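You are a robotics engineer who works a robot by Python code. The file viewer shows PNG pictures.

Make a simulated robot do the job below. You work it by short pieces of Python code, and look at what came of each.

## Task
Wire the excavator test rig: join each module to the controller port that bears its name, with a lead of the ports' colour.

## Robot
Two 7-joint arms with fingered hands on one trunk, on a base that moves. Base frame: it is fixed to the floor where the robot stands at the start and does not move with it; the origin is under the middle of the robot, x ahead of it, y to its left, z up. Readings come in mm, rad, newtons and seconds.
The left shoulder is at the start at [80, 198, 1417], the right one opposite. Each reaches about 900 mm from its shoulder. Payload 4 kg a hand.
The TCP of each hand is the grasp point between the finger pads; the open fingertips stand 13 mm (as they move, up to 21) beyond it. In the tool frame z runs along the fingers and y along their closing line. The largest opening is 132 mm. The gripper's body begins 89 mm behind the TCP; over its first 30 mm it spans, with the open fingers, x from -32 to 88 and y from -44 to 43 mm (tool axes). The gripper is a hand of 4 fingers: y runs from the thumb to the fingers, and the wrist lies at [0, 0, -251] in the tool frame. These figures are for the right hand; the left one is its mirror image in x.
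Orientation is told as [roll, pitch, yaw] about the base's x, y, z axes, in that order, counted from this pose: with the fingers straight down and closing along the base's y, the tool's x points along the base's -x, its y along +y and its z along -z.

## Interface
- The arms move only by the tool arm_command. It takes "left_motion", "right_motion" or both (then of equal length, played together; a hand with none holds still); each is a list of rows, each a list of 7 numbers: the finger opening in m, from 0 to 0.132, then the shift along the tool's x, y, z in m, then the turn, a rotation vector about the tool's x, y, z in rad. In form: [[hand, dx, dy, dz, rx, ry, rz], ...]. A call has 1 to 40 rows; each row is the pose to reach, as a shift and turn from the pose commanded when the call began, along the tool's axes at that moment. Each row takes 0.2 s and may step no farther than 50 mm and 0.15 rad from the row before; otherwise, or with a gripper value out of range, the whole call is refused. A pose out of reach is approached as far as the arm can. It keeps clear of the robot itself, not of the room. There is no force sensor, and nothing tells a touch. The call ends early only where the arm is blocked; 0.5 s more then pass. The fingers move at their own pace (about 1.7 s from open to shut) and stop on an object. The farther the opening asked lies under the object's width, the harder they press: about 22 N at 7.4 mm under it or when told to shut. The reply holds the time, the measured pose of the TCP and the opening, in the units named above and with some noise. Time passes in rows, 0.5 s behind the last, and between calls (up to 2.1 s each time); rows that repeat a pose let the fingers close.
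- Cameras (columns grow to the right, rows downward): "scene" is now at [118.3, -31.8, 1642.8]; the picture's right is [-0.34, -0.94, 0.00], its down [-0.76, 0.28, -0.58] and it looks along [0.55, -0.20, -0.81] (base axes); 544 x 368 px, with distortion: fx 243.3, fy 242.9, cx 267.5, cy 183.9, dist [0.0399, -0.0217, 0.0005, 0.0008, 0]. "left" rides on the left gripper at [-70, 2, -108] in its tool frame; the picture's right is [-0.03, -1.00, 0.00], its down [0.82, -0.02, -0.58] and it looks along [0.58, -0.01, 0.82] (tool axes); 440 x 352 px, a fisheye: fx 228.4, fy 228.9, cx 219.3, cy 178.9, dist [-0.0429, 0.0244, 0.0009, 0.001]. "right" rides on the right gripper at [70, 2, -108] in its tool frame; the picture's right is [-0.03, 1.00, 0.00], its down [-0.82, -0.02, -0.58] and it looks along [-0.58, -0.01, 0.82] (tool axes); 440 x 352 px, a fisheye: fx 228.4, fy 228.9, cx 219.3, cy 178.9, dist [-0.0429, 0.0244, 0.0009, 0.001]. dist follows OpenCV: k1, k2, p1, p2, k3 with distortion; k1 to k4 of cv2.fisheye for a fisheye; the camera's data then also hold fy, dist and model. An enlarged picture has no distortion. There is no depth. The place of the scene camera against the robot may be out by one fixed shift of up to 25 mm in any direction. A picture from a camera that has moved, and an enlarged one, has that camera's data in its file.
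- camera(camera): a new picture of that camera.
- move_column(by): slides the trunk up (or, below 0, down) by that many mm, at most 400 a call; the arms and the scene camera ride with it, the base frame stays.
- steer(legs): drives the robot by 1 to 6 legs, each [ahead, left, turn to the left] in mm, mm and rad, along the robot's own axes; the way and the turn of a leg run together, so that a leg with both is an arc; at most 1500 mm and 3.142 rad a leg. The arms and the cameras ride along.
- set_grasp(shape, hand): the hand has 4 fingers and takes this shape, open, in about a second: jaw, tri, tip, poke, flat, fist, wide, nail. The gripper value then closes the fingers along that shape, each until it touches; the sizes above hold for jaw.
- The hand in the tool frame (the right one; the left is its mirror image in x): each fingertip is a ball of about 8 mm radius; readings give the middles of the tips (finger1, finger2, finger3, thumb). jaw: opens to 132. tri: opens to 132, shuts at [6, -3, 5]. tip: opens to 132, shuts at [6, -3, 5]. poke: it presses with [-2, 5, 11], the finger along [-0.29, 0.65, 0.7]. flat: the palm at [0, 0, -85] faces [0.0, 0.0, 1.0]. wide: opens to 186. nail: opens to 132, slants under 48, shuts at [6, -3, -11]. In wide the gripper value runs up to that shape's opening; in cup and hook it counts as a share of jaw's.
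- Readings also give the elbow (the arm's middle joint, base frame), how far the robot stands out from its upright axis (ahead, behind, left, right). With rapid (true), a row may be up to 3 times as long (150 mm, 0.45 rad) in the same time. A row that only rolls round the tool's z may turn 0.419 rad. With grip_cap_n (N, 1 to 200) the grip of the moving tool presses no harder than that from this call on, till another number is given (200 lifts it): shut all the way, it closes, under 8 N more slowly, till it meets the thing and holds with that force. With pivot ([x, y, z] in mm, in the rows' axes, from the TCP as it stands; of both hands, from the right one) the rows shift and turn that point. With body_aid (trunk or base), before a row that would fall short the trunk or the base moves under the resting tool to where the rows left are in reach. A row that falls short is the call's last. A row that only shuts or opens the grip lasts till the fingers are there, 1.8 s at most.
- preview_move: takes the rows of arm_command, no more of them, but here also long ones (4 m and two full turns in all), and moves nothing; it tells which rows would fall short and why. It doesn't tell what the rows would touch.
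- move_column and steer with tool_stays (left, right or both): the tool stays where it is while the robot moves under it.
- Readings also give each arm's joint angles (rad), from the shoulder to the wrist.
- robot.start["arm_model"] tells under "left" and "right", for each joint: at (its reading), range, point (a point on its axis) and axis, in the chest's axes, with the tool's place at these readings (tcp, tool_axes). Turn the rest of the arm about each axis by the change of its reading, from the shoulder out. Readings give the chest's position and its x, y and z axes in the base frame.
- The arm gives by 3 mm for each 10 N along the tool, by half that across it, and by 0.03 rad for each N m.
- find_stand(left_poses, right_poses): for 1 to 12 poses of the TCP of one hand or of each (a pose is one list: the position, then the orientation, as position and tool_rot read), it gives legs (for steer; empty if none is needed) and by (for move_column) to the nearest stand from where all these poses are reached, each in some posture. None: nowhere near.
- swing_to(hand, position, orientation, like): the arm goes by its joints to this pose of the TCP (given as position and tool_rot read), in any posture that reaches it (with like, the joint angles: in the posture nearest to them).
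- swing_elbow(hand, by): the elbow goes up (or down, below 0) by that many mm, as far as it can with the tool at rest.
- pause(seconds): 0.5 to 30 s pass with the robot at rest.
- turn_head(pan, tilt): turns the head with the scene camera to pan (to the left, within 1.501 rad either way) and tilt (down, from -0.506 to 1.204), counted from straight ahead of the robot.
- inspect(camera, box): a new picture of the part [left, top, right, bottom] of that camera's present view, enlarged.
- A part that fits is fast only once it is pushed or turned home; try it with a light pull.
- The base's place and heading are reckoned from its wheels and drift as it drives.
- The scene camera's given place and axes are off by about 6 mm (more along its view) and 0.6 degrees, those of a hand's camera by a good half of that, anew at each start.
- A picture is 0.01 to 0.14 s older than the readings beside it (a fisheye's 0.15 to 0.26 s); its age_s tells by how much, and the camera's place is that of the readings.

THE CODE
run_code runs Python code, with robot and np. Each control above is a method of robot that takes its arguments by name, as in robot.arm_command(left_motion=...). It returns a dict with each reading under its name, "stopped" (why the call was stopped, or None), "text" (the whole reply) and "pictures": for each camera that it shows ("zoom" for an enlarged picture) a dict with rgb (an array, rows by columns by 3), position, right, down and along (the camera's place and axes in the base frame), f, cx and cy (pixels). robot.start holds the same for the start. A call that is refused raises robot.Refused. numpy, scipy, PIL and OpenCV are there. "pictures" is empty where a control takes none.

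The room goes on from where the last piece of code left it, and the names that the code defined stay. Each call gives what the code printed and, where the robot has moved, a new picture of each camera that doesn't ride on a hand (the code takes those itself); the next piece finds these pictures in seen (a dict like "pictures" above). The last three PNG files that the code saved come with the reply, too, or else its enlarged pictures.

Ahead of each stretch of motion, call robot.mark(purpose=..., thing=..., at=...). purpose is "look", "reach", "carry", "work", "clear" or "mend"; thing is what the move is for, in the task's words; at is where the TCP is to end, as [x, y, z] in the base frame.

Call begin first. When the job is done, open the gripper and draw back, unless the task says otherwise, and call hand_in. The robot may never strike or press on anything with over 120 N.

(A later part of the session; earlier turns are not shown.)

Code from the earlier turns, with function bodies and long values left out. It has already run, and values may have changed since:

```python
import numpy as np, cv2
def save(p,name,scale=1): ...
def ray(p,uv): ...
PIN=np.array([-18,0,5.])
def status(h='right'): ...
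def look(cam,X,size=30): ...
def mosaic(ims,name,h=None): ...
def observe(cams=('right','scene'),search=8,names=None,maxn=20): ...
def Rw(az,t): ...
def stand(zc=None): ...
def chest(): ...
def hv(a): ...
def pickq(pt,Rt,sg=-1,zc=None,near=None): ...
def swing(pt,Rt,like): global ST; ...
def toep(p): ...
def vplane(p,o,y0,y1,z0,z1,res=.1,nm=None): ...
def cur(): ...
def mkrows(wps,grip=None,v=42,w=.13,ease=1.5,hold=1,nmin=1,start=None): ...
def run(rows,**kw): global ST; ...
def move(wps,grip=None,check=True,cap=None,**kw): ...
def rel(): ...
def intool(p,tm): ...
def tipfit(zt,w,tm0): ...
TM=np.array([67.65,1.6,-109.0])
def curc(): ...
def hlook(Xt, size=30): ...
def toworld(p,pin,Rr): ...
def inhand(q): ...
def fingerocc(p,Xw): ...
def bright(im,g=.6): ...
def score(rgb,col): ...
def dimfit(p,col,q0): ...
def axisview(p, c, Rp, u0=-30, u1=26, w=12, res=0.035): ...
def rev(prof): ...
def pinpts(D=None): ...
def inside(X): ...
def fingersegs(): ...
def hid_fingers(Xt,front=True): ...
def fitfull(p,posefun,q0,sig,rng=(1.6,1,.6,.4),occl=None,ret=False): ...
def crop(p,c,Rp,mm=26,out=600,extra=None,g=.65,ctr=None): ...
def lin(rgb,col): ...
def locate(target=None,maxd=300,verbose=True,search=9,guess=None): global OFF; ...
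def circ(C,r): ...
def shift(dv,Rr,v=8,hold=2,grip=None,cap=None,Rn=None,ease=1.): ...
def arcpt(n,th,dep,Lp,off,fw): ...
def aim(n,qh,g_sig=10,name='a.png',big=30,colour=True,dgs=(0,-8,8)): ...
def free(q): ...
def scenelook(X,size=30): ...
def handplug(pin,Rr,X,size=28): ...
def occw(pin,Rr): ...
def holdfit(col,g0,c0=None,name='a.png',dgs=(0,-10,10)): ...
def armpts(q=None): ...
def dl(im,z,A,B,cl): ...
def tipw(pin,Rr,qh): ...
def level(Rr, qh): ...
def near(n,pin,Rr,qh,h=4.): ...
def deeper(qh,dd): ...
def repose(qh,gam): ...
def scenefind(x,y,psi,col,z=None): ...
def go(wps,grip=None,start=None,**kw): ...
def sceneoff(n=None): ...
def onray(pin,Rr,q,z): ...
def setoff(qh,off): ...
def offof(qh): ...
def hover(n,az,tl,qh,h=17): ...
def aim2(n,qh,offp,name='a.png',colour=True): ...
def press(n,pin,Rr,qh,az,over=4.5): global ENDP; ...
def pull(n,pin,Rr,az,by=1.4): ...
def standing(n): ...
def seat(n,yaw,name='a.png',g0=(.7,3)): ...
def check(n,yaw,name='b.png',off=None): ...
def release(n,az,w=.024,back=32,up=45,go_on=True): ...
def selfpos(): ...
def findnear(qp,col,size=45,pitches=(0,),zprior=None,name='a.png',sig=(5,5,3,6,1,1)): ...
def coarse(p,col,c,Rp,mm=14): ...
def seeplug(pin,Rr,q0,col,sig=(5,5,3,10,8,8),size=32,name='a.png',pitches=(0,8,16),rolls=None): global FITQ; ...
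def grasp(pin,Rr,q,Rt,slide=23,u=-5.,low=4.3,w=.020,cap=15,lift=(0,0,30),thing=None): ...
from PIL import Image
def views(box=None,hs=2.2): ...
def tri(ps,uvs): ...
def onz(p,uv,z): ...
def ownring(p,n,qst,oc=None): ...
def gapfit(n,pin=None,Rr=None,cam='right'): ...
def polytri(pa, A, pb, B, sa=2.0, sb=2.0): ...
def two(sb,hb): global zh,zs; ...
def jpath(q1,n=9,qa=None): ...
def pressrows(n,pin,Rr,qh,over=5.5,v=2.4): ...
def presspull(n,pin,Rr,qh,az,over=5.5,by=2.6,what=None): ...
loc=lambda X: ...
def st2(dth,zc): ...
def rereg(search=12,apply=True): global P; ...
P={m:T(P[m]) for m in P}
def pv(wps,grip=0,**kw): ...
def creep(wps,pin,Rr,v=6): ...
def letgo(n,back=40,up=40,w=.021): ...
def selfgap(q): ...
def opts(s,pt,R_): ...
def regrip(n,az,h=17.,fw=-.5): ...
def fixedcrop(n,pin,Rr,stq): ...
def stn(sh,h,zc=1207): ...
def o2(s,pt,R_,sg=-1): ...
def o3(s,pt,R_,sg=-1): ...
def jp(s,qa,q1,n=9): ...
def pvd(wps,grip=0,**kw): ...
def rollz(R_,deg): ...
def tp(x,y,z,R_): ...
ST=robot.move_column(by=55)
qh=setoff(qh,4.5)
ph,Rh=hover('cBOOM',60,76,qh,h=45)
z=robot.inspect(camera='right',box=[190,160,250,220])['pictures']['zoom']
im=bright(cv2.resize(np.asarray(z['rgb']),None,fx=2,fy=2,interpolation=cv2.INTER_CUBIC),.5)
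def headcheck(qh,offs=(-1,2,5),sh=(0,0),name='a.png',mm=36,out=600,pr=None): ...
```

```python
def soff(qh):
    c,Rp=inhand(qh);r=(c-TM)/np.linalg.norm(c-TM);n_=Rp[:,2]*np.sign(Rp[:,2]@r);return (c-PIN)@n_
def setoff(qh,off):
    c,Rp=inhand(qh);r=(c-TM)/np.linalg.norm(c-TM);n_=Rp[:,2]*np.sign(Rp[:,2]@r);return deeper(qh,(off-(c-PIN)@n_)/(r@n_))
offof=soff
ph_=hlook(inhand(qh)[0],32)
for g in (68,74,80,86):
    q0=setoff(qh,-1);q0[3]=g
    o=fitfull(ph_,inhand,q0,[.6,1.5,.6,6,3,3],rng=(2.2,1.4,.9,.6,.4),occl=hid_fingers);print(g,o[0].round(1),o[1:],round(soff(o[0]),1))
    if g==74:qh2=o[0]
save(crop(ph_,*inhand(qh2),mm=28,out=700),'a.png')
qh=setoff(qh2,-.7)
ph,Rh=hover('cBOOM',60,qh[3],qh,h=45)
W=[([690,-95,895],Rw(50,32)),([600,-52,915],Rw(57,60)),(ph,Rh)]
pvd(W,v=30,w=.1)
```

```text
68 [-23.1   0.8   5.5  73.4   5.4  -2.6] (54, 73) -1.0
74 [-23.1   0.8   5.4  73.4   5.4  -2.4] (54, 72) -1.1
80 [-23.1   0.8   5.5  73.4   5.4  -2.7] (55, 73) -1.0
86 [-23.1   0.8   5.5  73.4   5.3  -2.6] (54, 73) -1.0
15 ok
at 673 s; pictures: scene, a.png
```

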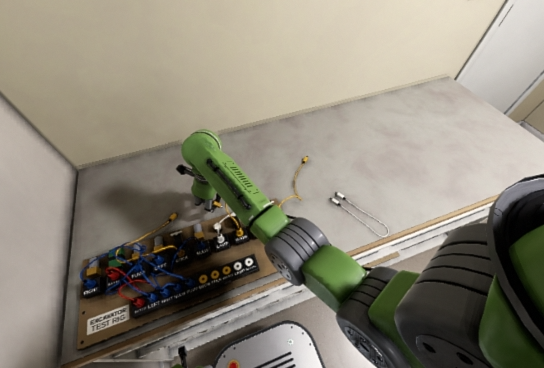

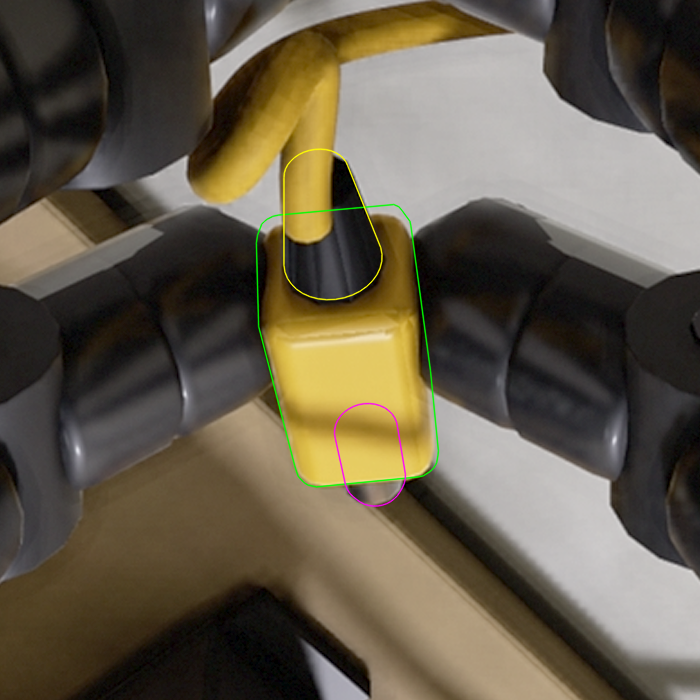

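```python
qh=setoff(np.r_[qh[:3],75,5,-2],1.5)
ph,Rh=hover('cBOOM',60,76,qh,h=40)
W=[([690,-95,895],Rw(50,32)),([600,-52,915],Rw(57,60)),(ph,Rh)]
robot.mark(purpose='carry',thing='second plug of the yellow BOOM lead',at=(ph-Rh@PIN).tolist())
go(W,0,v=26,w=.09);print(ST['right_fingertips'])
views([150,205,290,300],2)
```

```text
t 677.0 n 17 stop None pinch [530.4 -54.5 898.5] w 0.0 q [-0.36, -0.79, 0.53, 1.87, 1.47, -0.99, 0.64]
[[18.6, 6.3, 6.8], [-17.8, 10.7, 4.7], [-17.7, -10.5, 5.3], [19.1, -3.6, 6.2]]
at 677 s; pictures: scene, z.png, h.png
```

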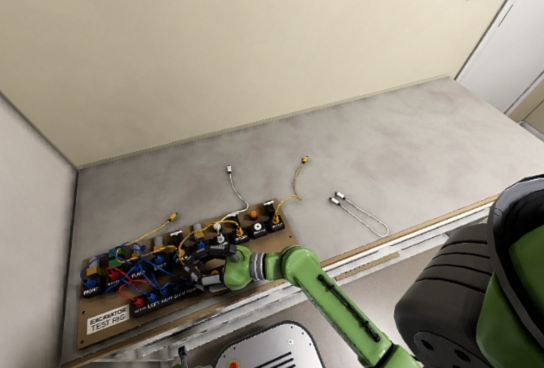

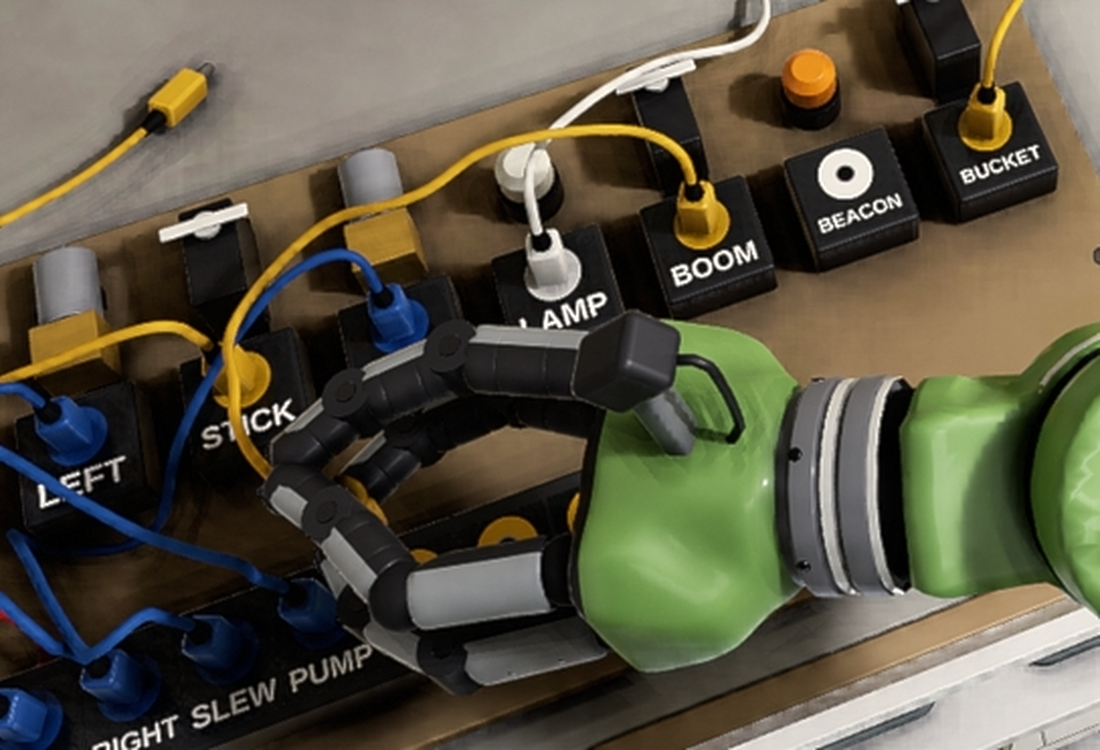

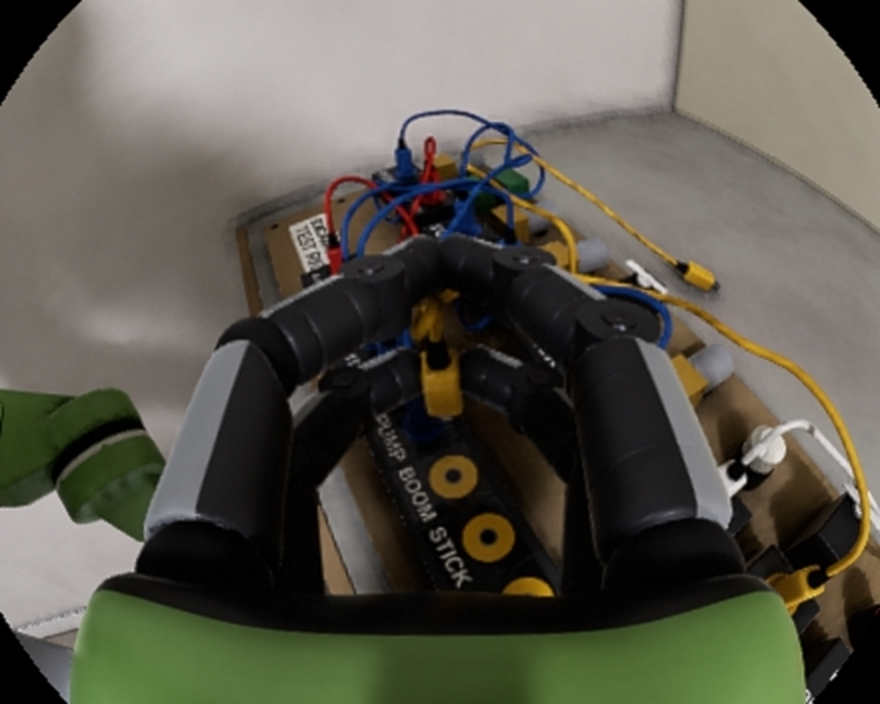

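```python
qh=setoff(qh,2.3)
pin,Rr,qh=aim2('cBOOM',qh,2.3,name='b.png')
headcheck(qh,offs=(-1,2,5),pr=(pin,Rr),mm=50,sh=(0,0));print(sceneoff('cBOOM'))
```

```text
inhand [-23.2   0.7   5.5  72.7   4.1  -2.2] (64, 74) pinch u,off [-5.1 -0.3 -1.1] | axis [ 0.01  0.06 -1.  ] tilt 3.7 tip-port [ 2.6  0.6 47.1] pinch-port [ 2.5  0.1 71.7] OFF [ 3.9 -0.9  0.2]
  blended off 1.1 tip-port [ 3.5  2.8 44. ]
-1 [-23.3   0.7   5.6  72.7   4.1  -2.2] [-5.3 -0.3 -1. ]
2 [-26.6   0.7   9.8  72.7   4.1  -2.2] [-9.7 -0.   2. ]
5 [-29.9   0.6  14.   72.7   4.1  -2.2] [-14.1   0.2   5. ]
[0. 0. 0.]
at 677 s; pictures: b.png, a.png
```

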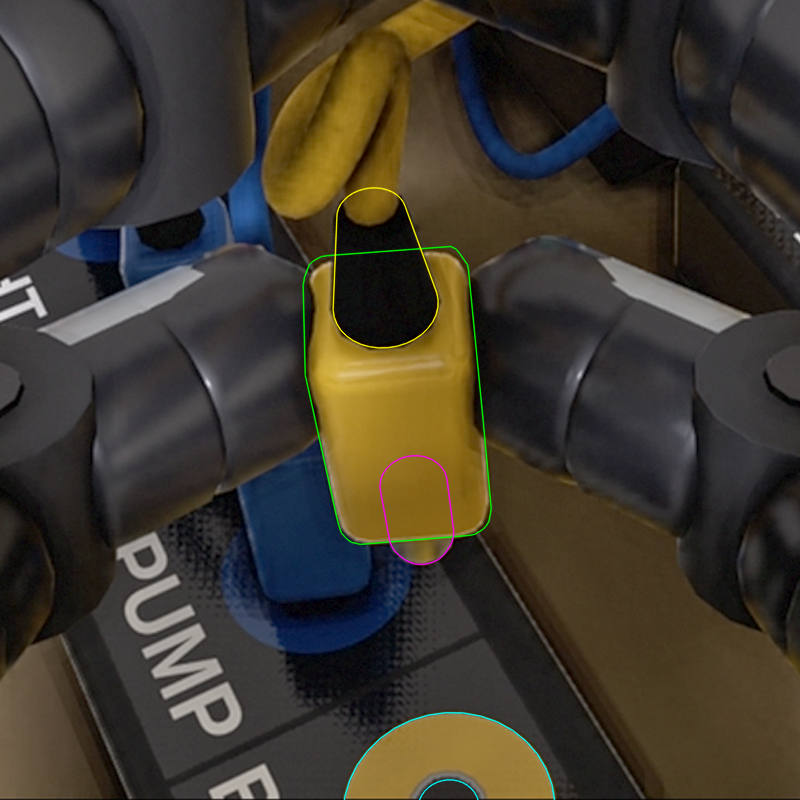

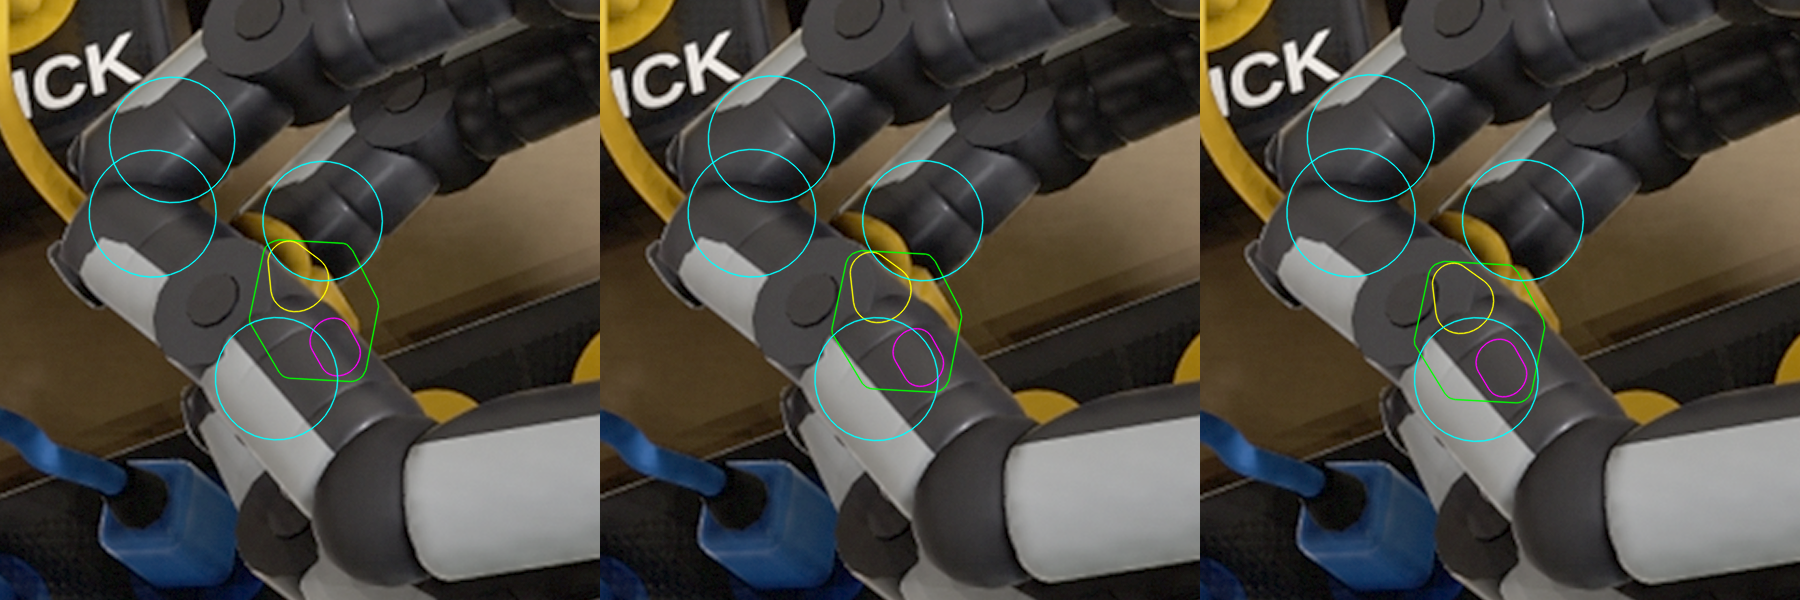

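```python
qh=setoff(qh,.6)
Rn=level(Rw(60,75),qh);t_,u_=tipw(np.zeros(3),Rn,qh);tg=P['cBOOM']+[0,0,4.5]-t_;print(tg,u_)
robot.mark(purpose='carry',thing='second plug of the yellow BOOM lead',at=(tg-Rn@PIN).tolist())
rows=mkrows([(tg+[0,0,14],Rn),(tg,Rn)],v=11,w=.03,hold=2,start=(pin,Rr),ease=1.5);print(robot.preview_move(right_motion=rows)['text'][:60]);run(rows)
pin,Rr,qh=aim2('cBOOM',qh,.6,colour=False)
```

```text
[528.41 -56.33 860.62] [ 0.02  0.04 -1.  ]
every row is in reach
right fingertips at the last pose, as 
t 678.7 n 8 stop None pinch [525.5 -56.5 857.6] w 0.0 q [-0.37, -0.74, 0.46, 1.79, 1.52, -0.94, 0.49]
inhand [-23.8   0.6   6.3  73.6   4.2  -2.7] (65, 73) pinch u,off [-6.  -0.2 -0.4] | axis [ 0.02  0.02 -1.  ] tilt 1.6 tip-port [-1.   0.7  4. ] pinch-port [-1.4  0.6 29.4] OFF [ 1.8  2.1 -0.3]
  blended off 0.2 tip-port [-0.7  1.4  3. ]
at 679 s; pictures: scene, a.png
```

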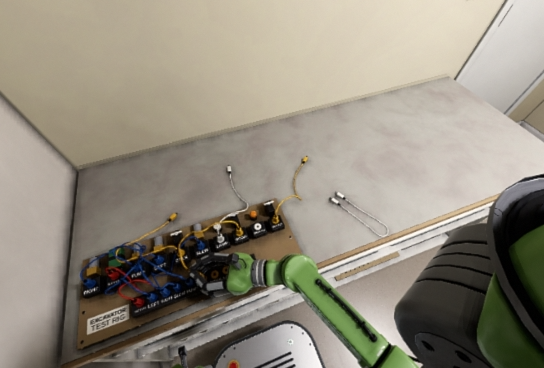

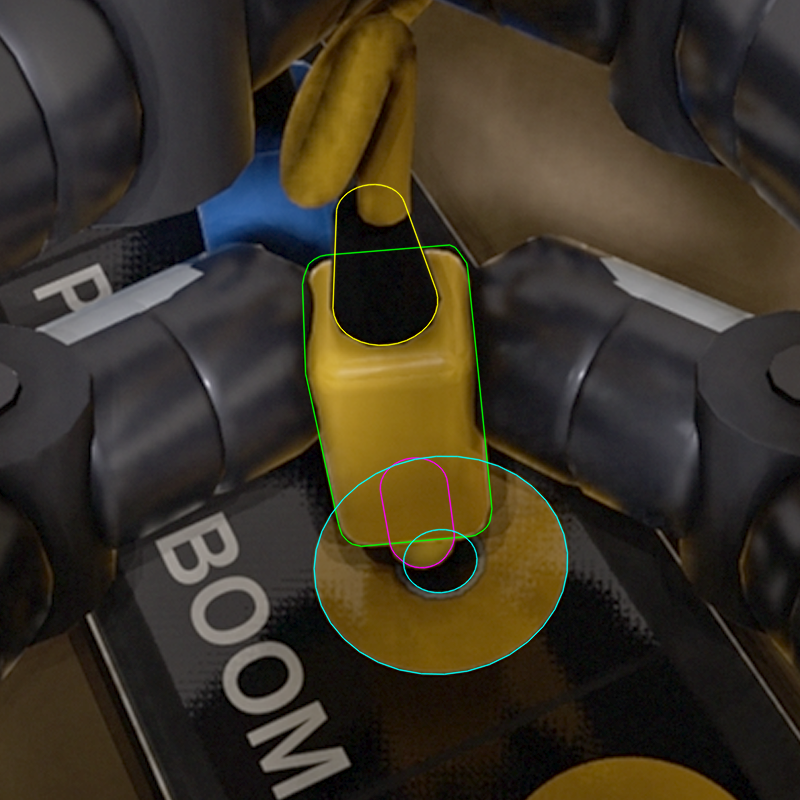

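```python
qh=setoff(qh,.5)
g,pin,Rr=presspull('cBOOM',pin,Rr,qh,60,over=5.5,what='yellow plug in the controller port BOOM')
```

```text
t 680.8 n 10 stop None pinch [526.5 -56.5 848.8] w 0.0 q [-0.37, -0.72, 0.43, 1.76, 1.55, -0.93, 0.44]
seat gap 0.63 [60.6 -1.3  1.1] (70, 88) pinch-port [ 0.3  0.2 19.1]
short of command [0.6 0.6 4.4] [[18.2, 5.0, 7.5], [-18.4, 11.2, 3.5], [-17.7, -10.0, 4.1], [19.0, -3.8, 5.7]]
t 681.9 n 5 stop None pinch [527.  -56.6 848.5] w 0.0 q [-0.37, -0.73, 0.44, 1.77, 1.54, -0.93, 0.46]
seat gap 0.59 [59.3 -0.5  0.7] (66, 85) pinch-port [ 0.  -0.1 19.9]
pull mm 1.77 hand rose 0.83
at 682 s; pictures: scene, b.png
```

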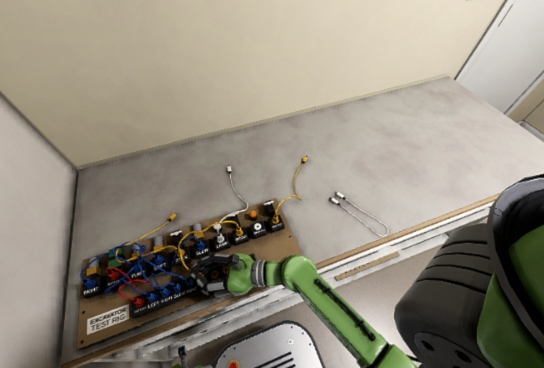

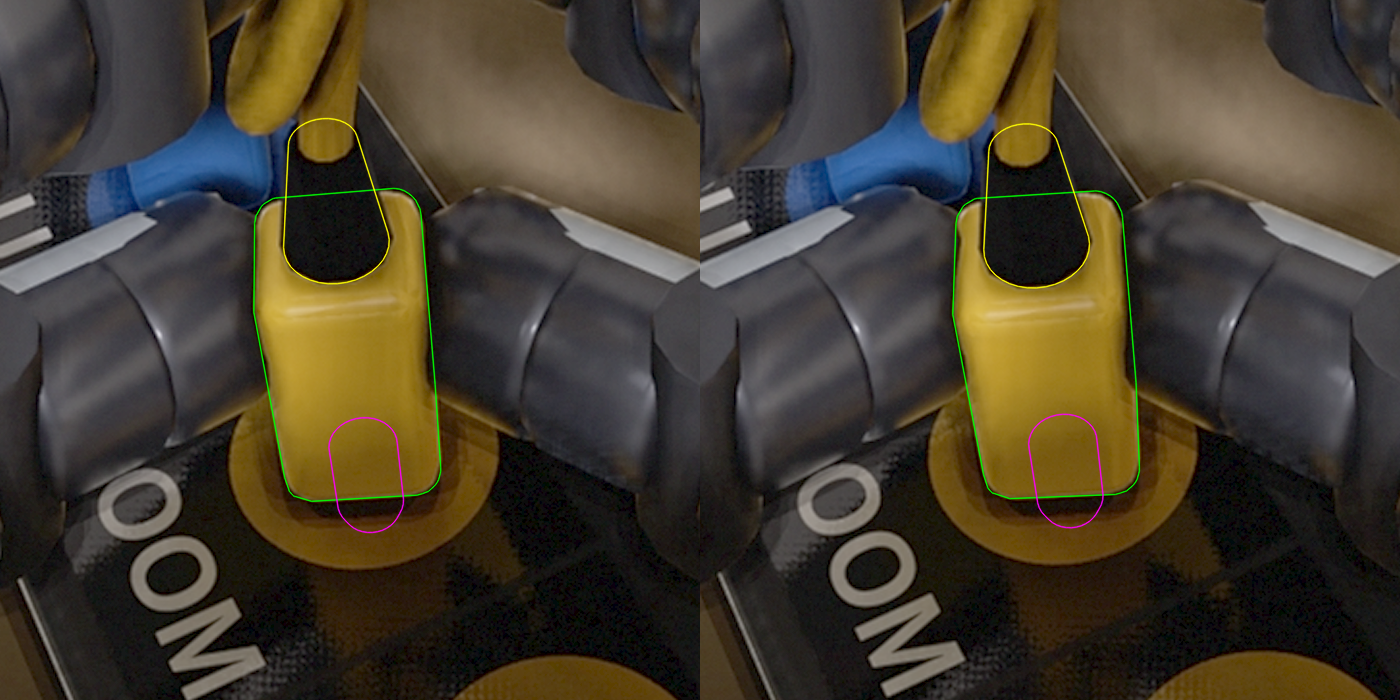

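```python
qs=scenefind(770,-22,-65,'y');print(qs)
views([90,195,240,290],None)
```

```text
scene plug [768.8 -22.  802.7 -60.3   0.4  -0.2] (85, 169)
[768.8  -21.97 802.7  -60.3    0.43  -0.16]
at 682 s; pictures: z.png
```

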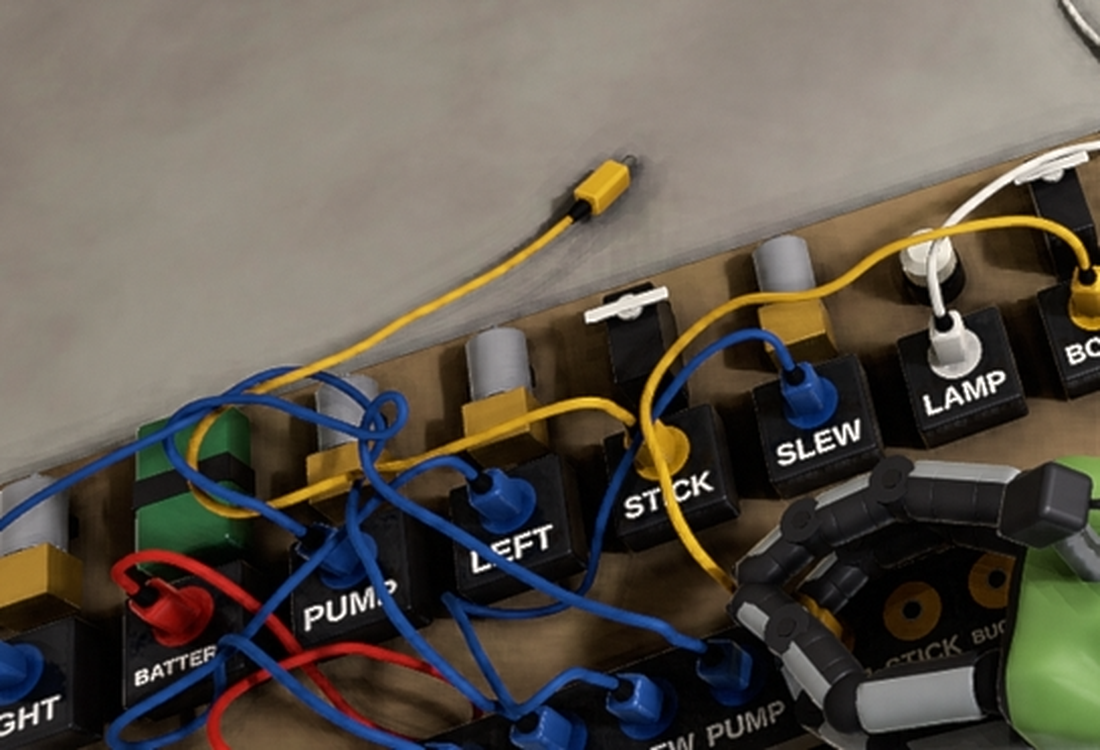

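```python
z=robot.inspect(camera='scene',box=[106,240,152,274])['pictures']['zoom'];im=bright(cv2.resize(np.asarray(z['rgb']),None,fx=2.4,fy=2.4,interpolation=cv2.INTER_CUBIC),.7);save(im,'a.png')
z=robot.inspect(camera='right',box=[205,70,305,150])['pictures']['zoom'];im=bright(cv2.resize(np.asarray(z['rgb']),None,fx=2.4,fy=2.4,interpolation=cv2.INTER_CUBIC),.7);save(im,'b.png')
```

```text
at 682 s; pictures: a.png, b.png
```

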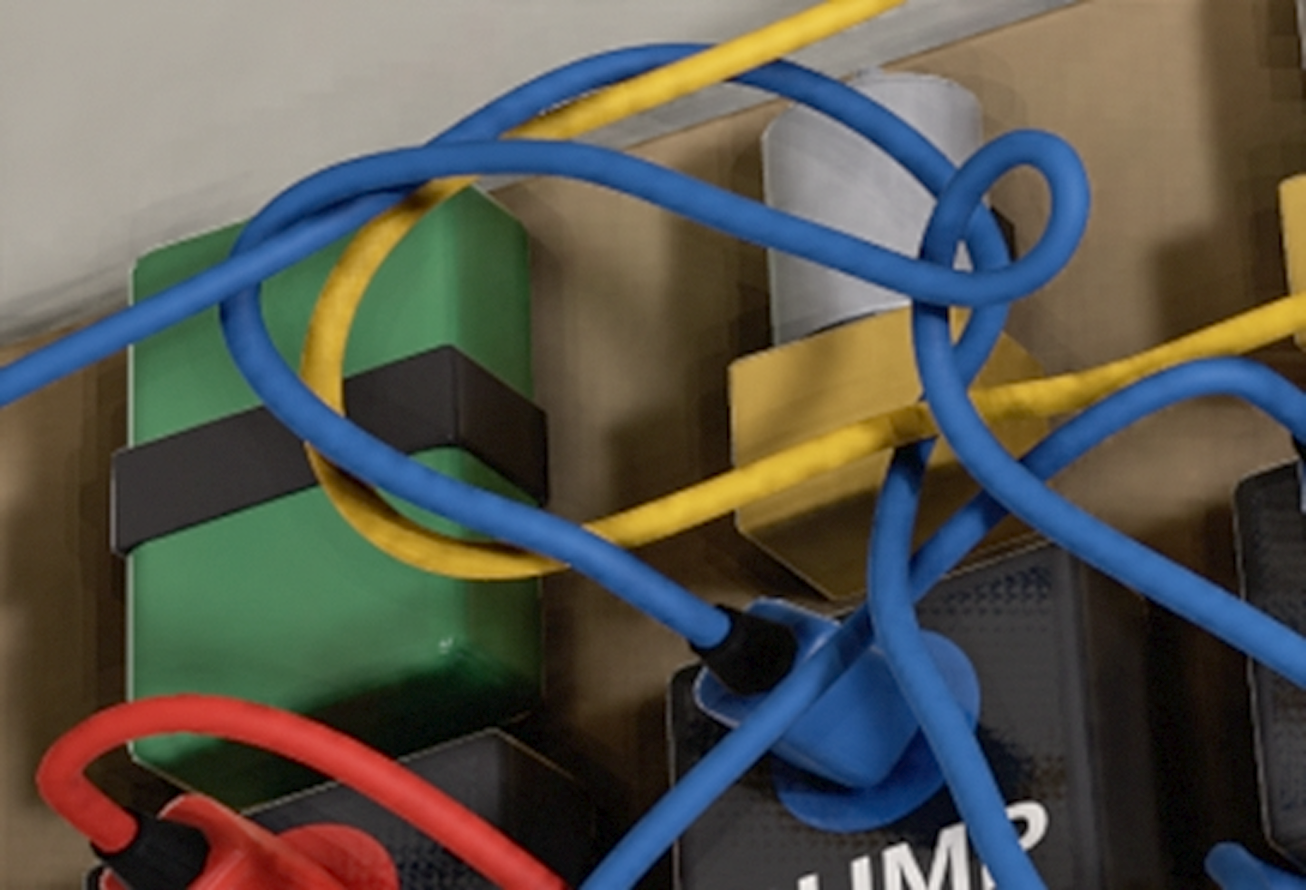

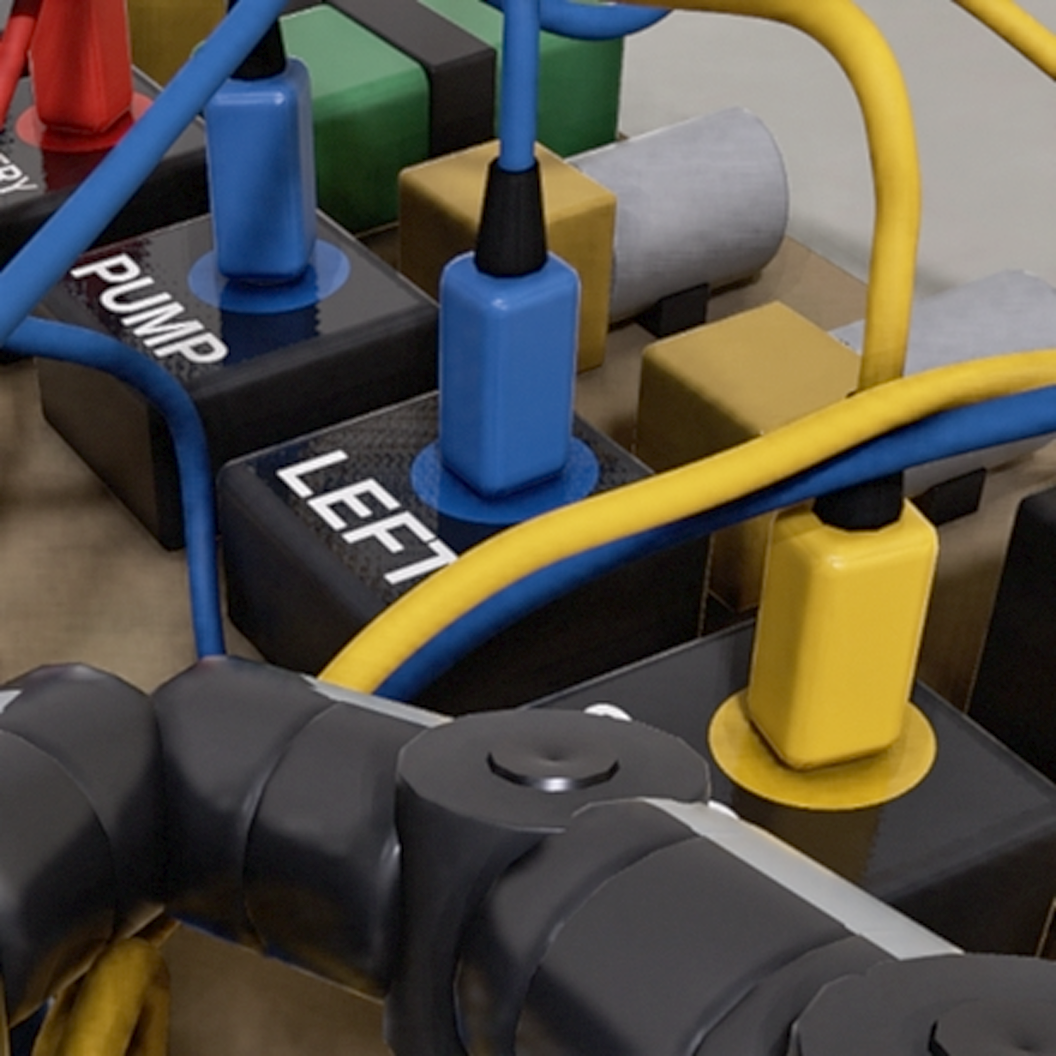

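```python
c,Rp=free(qs);d=Rp[:,0]
for zc in (1294,1250,1210,1170):
    print(zc)
    for az,t in ((120,1),(120,8),(112,4),(120,-8)):
        print('  ',az,t,o3(stand(zc),c-5*d+[0,0,4],Rw(az,t)),o3(stand(zc),c-18*d+[0,0,30],Rw(az,t)))
    print('   ins',o3(stand(zc),P['cSTICK']+[0,0,20],Rw(60,78)),o3(stand(zc),P['cSTICK']+[0,0,70],Rw(60,78)))
```

```text
1294
   120 1 -                                                                              0.34 [-0.7,1.0,0.0,0.4,0.6,-1.7,0.6] [192,-109,-85] [322,-8,-133]             
   120 8 -                                                                              0.34 [-0.6,1.0,0.0,0.4,0.7,-1.8,0.5] [196,-115,-86] [332,-21,-133]            
   112 4 -                                                                              0.33 [-0.6,1.0,0.1,0.4,0.6,-1.7,0.7] [193,-112,-87] [326,-13,-132]            
   120 -8 -                                                                              0.33 [-0.7,1.1,-0.1,0.4,0.4,-1.7,0.6] [192,-96,-68] [314,12,-123]             
   ins 0.49 [-0.2,-0.7,0.3,1.8,1.7,-1.1,0.3] [-23,-216,-133] [-51,-222,-302]          0.45 [-0.2,-0.7,0.3,2.0,1.6,-1.2,0.5] [-28,-217,-128] [-59,-223,-297]         
1250
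   120 1 0.47 [-0.6,1.0,0.1,0.5,0.6,-1.9,0.6] [190,-114,-93] [322,-17,-145]             0.52 [-0.7,1.0,0.1,0.6,0.7,-2.0,0.7] [187,-113,-95] [316,-13,-149]            
   120 8 0.48 [-0.6,1.0,0.0,0.5,0.7,-1.9,0.6] [195,-119,-91] [331,-29,-145]             0.53 [-0.6,1.0,0.1,0.6,0.8,-2.0,0.7] [191,-118,-95] [325,-26,-150]            
   112 4 0.46 [-0.6,1.0,0.1,0.5,0.7,-1.9,0.7] [192,-117,-93] [325,-22,-145]             0.54 [-0.6,1.0,0.1,0.6,0.7,-2.0,0.8] [188,-115,-96] [320,-18,-149]            
   120 -8 0.38 [-0.7,1.0,0.1,0.4,0.4,-1.8,0.7] [186,-105,-89] [312,2,-135]               0.47 [-0.7,1.0,0.1,0.5,0.5,-2.0,0.7] [182,-105,-94] [306,4,-139]              
   ins 0.51 [-0.2,-0.6,0.2,2.1,1.6,-1.2,0.5] [-18,-215,-137] [-59,-223,-303]          0.40 [-0.2,-0.7,0.3,2.2,1.5,-1.2,0.7] [-25,-216,-131] [-59,-223,-299]         
1210
   120 1 0.52 [-0.6,1.0,0.1,0.7,0.7,-2.1,0.7] [189,-115,-95] [319,-18,-151]             0.59 [-0.7,0.9,0.2,0.6,0.8,-2.2,0.8] [184,-115,-100] [316,-13,-140]           
   120 8 0.49 [-0.6,1.0,0.0,0.7,0.9,-2.1,0.7] [194,-120,-93] [329,-31,-151]             0.59 [-0.6,0.9,0.2,0.6,0.9,-2.2,0.8] [188,-121,-100] [325,-25,-140]           
   112 4 0.52 [-0.6,1.0,0.1,0.7,0.8,-2.1,0.8] [190,-118,-95] [323,-24,-150]             0.59 [-0.6,0.9,0.2,0.6,0.8,-2.2,0.9] [185,-118,-101] [320,-18,-140]           
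   120 -8 0.51 [-0.7,0.9,0.2,0.5,0.5,-2.0,0.7] [181,-109,-98] [308,-2,-141]              0.48 [-0.7,1.0,0.0,0.7,0.6,-2.2,0.8] [184,-103,-90] [305,4,-145]              
   ins 0.42 [-0.2,-0.7,0.4,2.1,1.6,-1.2,0.6] [-33,-218,-125] [-60,-223,-294]          0.37 [-0.2,-0.8,0.5,2.2,1.5,-1.3,0.8] [-38,-219,-119] [-56,-222,-290]         
1170
   120 1 0.60 [-0.6,0.9,0.1,0.7,0.8,-2.3,0.8] [187,-116,-97] [321,-17,-141]             0.51 [-0.7,0.9,0.2,0.7,0.9,-2.3,0.9] [186,-114,-97] [319,-11,-131]            
   120 8 0.58 [-0.6,1.0,0.1,0.7,1.0,-2.3,0.8] [192,-121,-96] [330,-30,-142]             0.51 [-0.6,0.9,0.2,0.7,1.0,-2.4,0.9] [190,-119,-98] [328,-23,-131]            
   112 4 0.61 [-0.6,0.9,0.2,0.7,0.9,-2.2,0.9] [189,-118,-97] [325,-23,-141]             0.53 [-0.6,0.9,0.2,0.7,0.9,-2.3,1.0] [187,-116,-98] [323,-16,-130]            
   120 -8 0.54 [-0.7,0.9,0.3,0.6,0.6,-2.2,0.8] [180,-111,-101] [309,-1,-132]             0.53 [-0.7,0.9,0.3,0.6,0.7,-2.3,0.9] [179,-108,-100] [306,5,-121]             
   ins 0.33 [-0.2,-0.8,0.5,2.1,1.5,-1.2,0.7] [-44,-220,-114] [-58,-223,-285]          0.29 [-0.2,-0.7,0.5,2.3,1.5,-1.3,1.0] [-34,-218,-123] [-45,-220,-295]
at 682 s; pictures: none, as the robot has not moved
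```

```python
p,Rc_=cur();zt=Rc_[:,2]
Rg=Rw(119,5);pre=c-18*d+[0,0,30];DZ=54
W=[(p-zt*22+[0,0,4],Rc_),(p-zt*36+[0,0,45],Rc_),([560,-75,945],Rw(68,58)),([680,-40,935],Rw(95,26)),(pre+[0,0,DZ],Rg)]
rows=[[.026,0,0,0,0,0,0]]*2+mkrows(W,grip=.026,v=34,w=.12,hold=0)
for r in rows[-8:]:r[0]=.020
print(len(rows),robot.preview_move(right_motion=rows)['text'][:200])
o=mkrows(W[:2],grip=.026,v=26,hold=0,ease=1);print(len(o))
```

```text
20 every row is in reach
right fingertips at the last pose, as now bent (base frame): [[746.0, 29.0, 887.0], [769.0, 0.0, 887.0], [751.0, -10.0, 887.0], [738.0, 25.0, 890.0]]
4
at 682 s; pictures: scene
```

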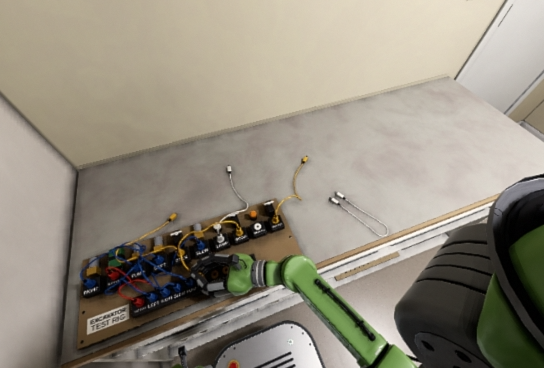

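```python
letgo('cBOOM',back=40,up=42,w=.026)
views([150,205,290,300],2)
```

```text
t 684.1 n 6 stop None pinch [505.6 -89.1 900. ] w 26.6 q [-0.2, -0.88, 0.52, 1.96, 1.56, -1.17, 0.59]
at 684 s; pictures: scene, z.png, h.png
```

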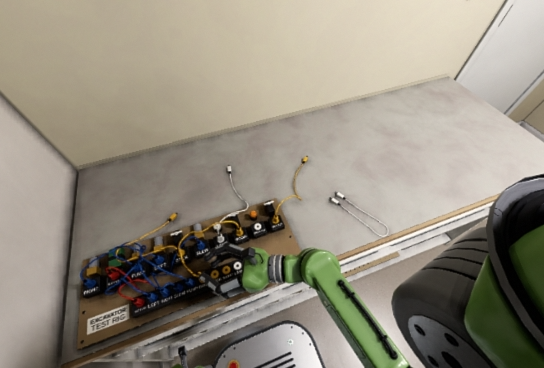

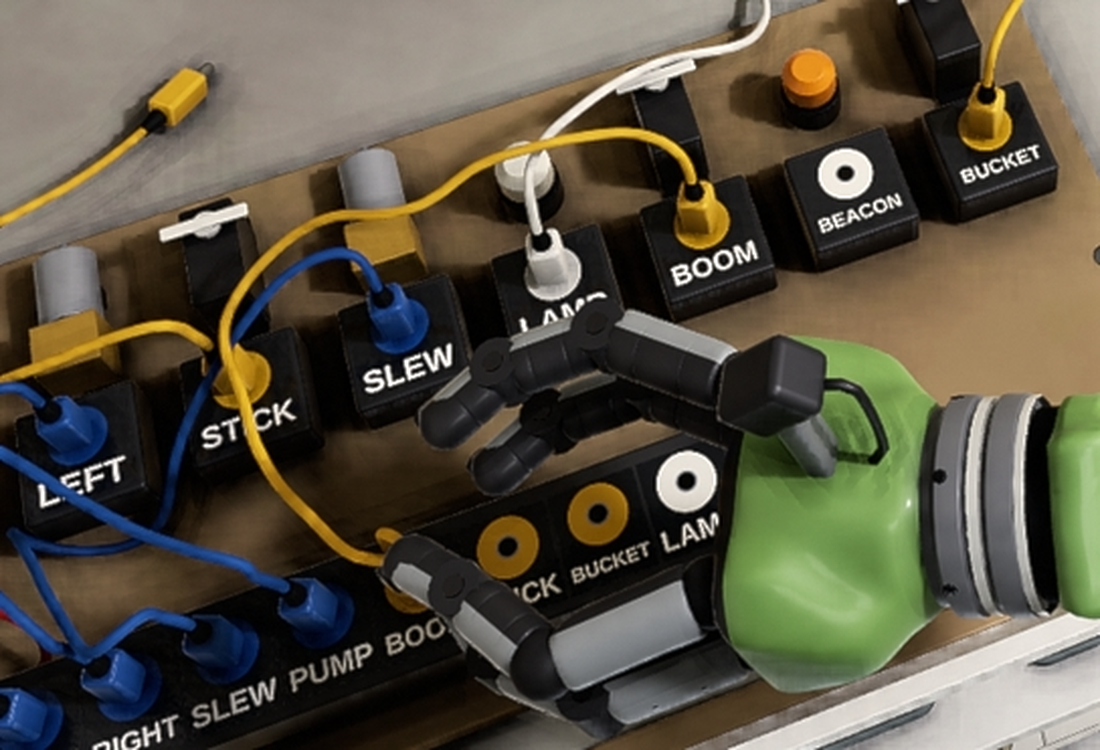

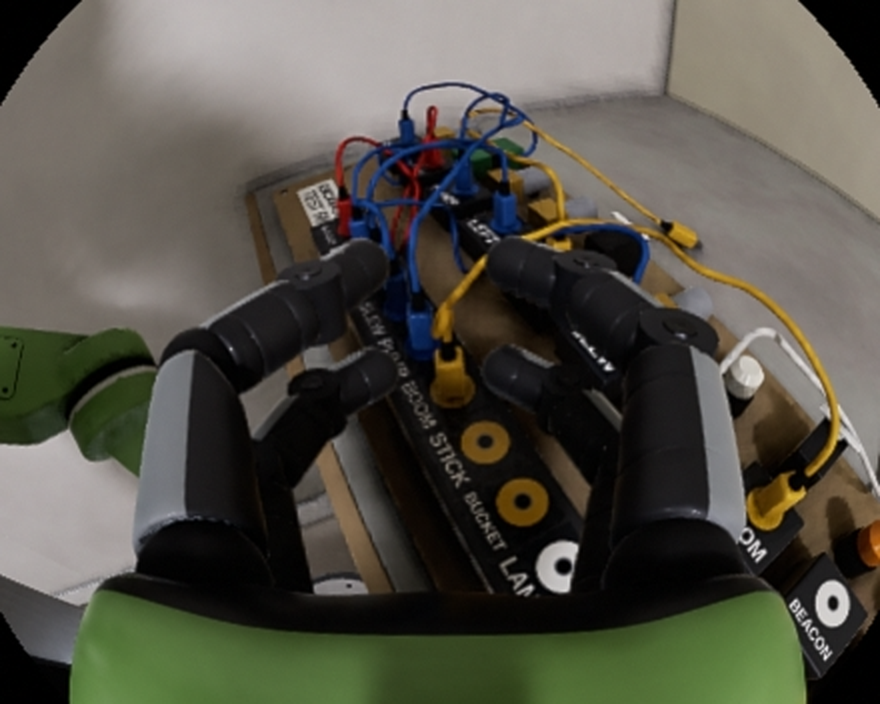

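```python
W=[([565,-75,945],Rw(68,58)),([680,-40,935],Rw(95,26)),(pre+[0,0,DZ],Rg)]
robot.mark(purpose='reach',thing='second plug of the yellow STICK lead',at=(c-5*d+[0,0,4]-Rg@PIN).tolist())
go(W,.020,v=36,w=.12,hold=0)
ST=robot.move_column(by=-DZ);status()
pin,Rr,q=findnear(qs,'y');print(q)
views(None,2)
```

```text
t 688.4 n 16 stop None pinch [762.3  -6.8 887.8] w 19.4 q [-0.63, 0.88, 0.26, 0.54, 0.78, -2.07, 0.73]
t 689.7 stop None right [752.9, 10.0, 842.8] [0.002, 0.083, -1.061] w 19.4 q [-0.634, 0.902, 0.201, 0.588, 0.789, -2.08, 0.733]
plug [761.7 -26.3 801.5 -44.9   2.8   3.1] (79, 131)
height over plug: by size 36.0, by reading 33.0
[761.22 -25.23 803.45 -44.91   2.81   3.08]
at 690 s; pictures: scene, a.png, h.png
```

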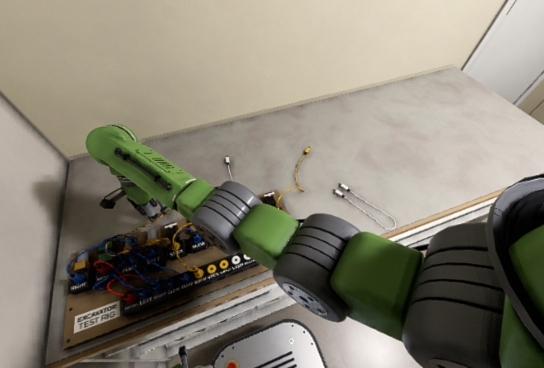

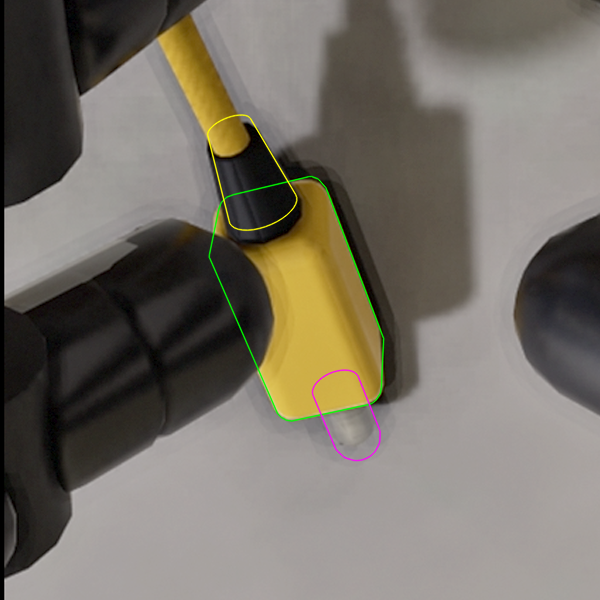

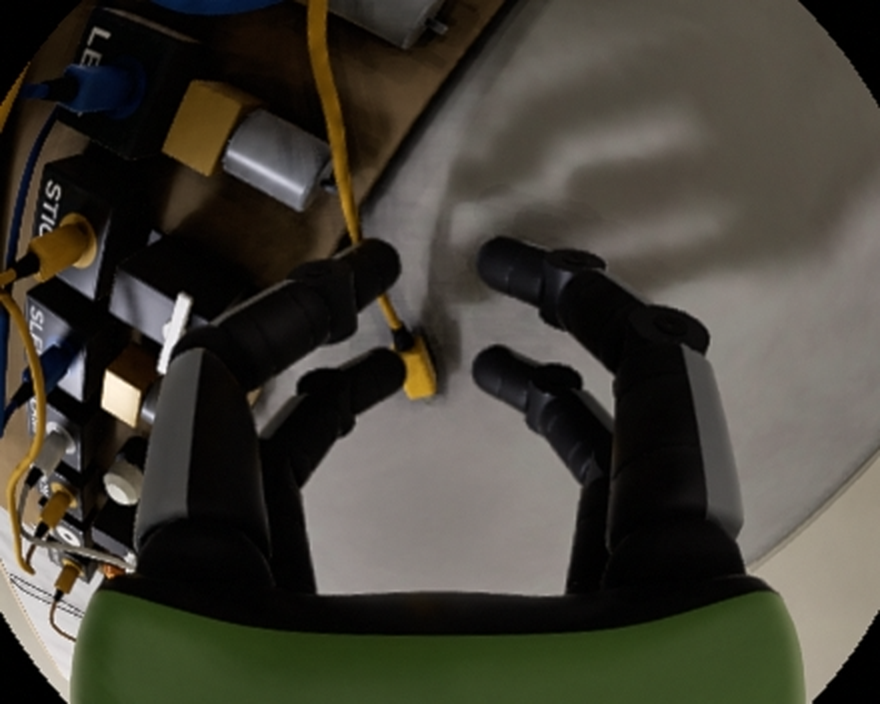

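```python
pin,Rr=curc()
for pt in (8,16,24):
    q1=seeplug(pin,Rr,np.r_[q[:2],803+pt*.2,-45,pt,0],'y',sig=(3,3,2,6,4,4),pitches=(pt,),name='p%d.png'%pt)
save(np.hstack([np.asarray(Image.open('p%d.png'%k)) for k in (8,16,24)]),'a.png')
import os
for k in (8,16,24):os.remove('p%d.png'%k)
print(pin,cur()[0])
```

```text
plug [760.3 -23.1 807.4 -47.3  12.7  -0. ] (95, 116)
plug [760.2 -22.8 807.8 -47.4  12.9  -0.3] (96, 115)
plug [760.1 -22.5 808.3 -47.4  13.   -0.4] (96, 116)
[760.79  -3.2  837.51] [761.46  -5.29 836.32]
at 690 s; pictures: a.png
```

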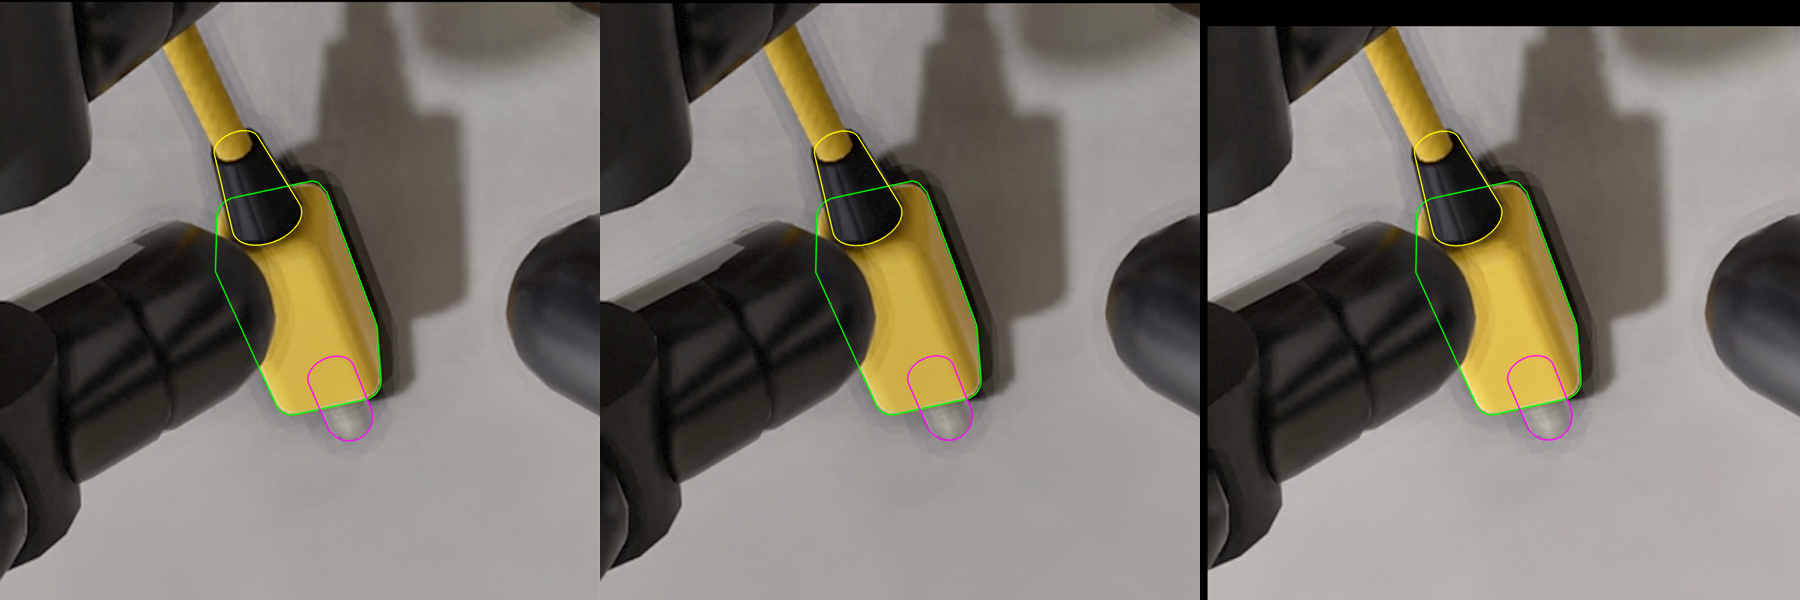

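```python
b=robot.camera(camera='right')['pictures']['right'];bt=intool(b,TM);bw=toworld(bt,pin,Rr)
def onplane(p,uv,ax,val):
    r=ray(p,np.array([uv],float))[0];o=np.array(p['position']);return o+r*(val-o[ax])/r[ax]
Rg=Rw(132,2);q=onray(pin,Rr,q1,806.8);c,Rp=free(q);d=Rp[:,0];tg=c-5*d+[0,0,3]
for nm,uv,x in (('k1',(305,268),18),('k2a',(190,335),18),('k2b',(165,370),18),('r k1',(305,378),-18),('r k2',(262,440),-18)):
    X=onplane(bt,np.array(uv)/2,0,x);print(nm,X.round(),(tg+Rg@(X-PIN)).round())
print(P['mSTICK'])
z=robot.inspect(camera='right',box=[40,100,140,200])['pictures']['zoom'];save(bright(cv2.resize(np.asarray(z['rgb']),(880,880)),.6),'a.png')
for uv in ((185,295),(163,370)):
    print([onplane(bw,np.array(uv)/2,2,zz).round().tolist() for zz in (835,845,855)])
```

```text
k1 [ 18. -38.   7.] [705. -18. 810.]
k2a [ 18. -59. -27.] [690. -33. 844.]
k2b [ 18. -59. -41.] [691. -33. 858.]
r k1 [-18. -43.   3.] [725. -49. 813.]
r k2 [-18. -50. -25.] [721. -54. 841.]
[626.04 -18.72 828.67]
[[674.0, -18.0, 835.0], [678.0, -11.0, 845.0], [682.0, -5.0, 855.0]]
[[671.0, -53.0, 835.0], [675.0, -43.0, 845.0], [680.0, -34.0, 855.0]]
at 690 s; pictures: a.png
```

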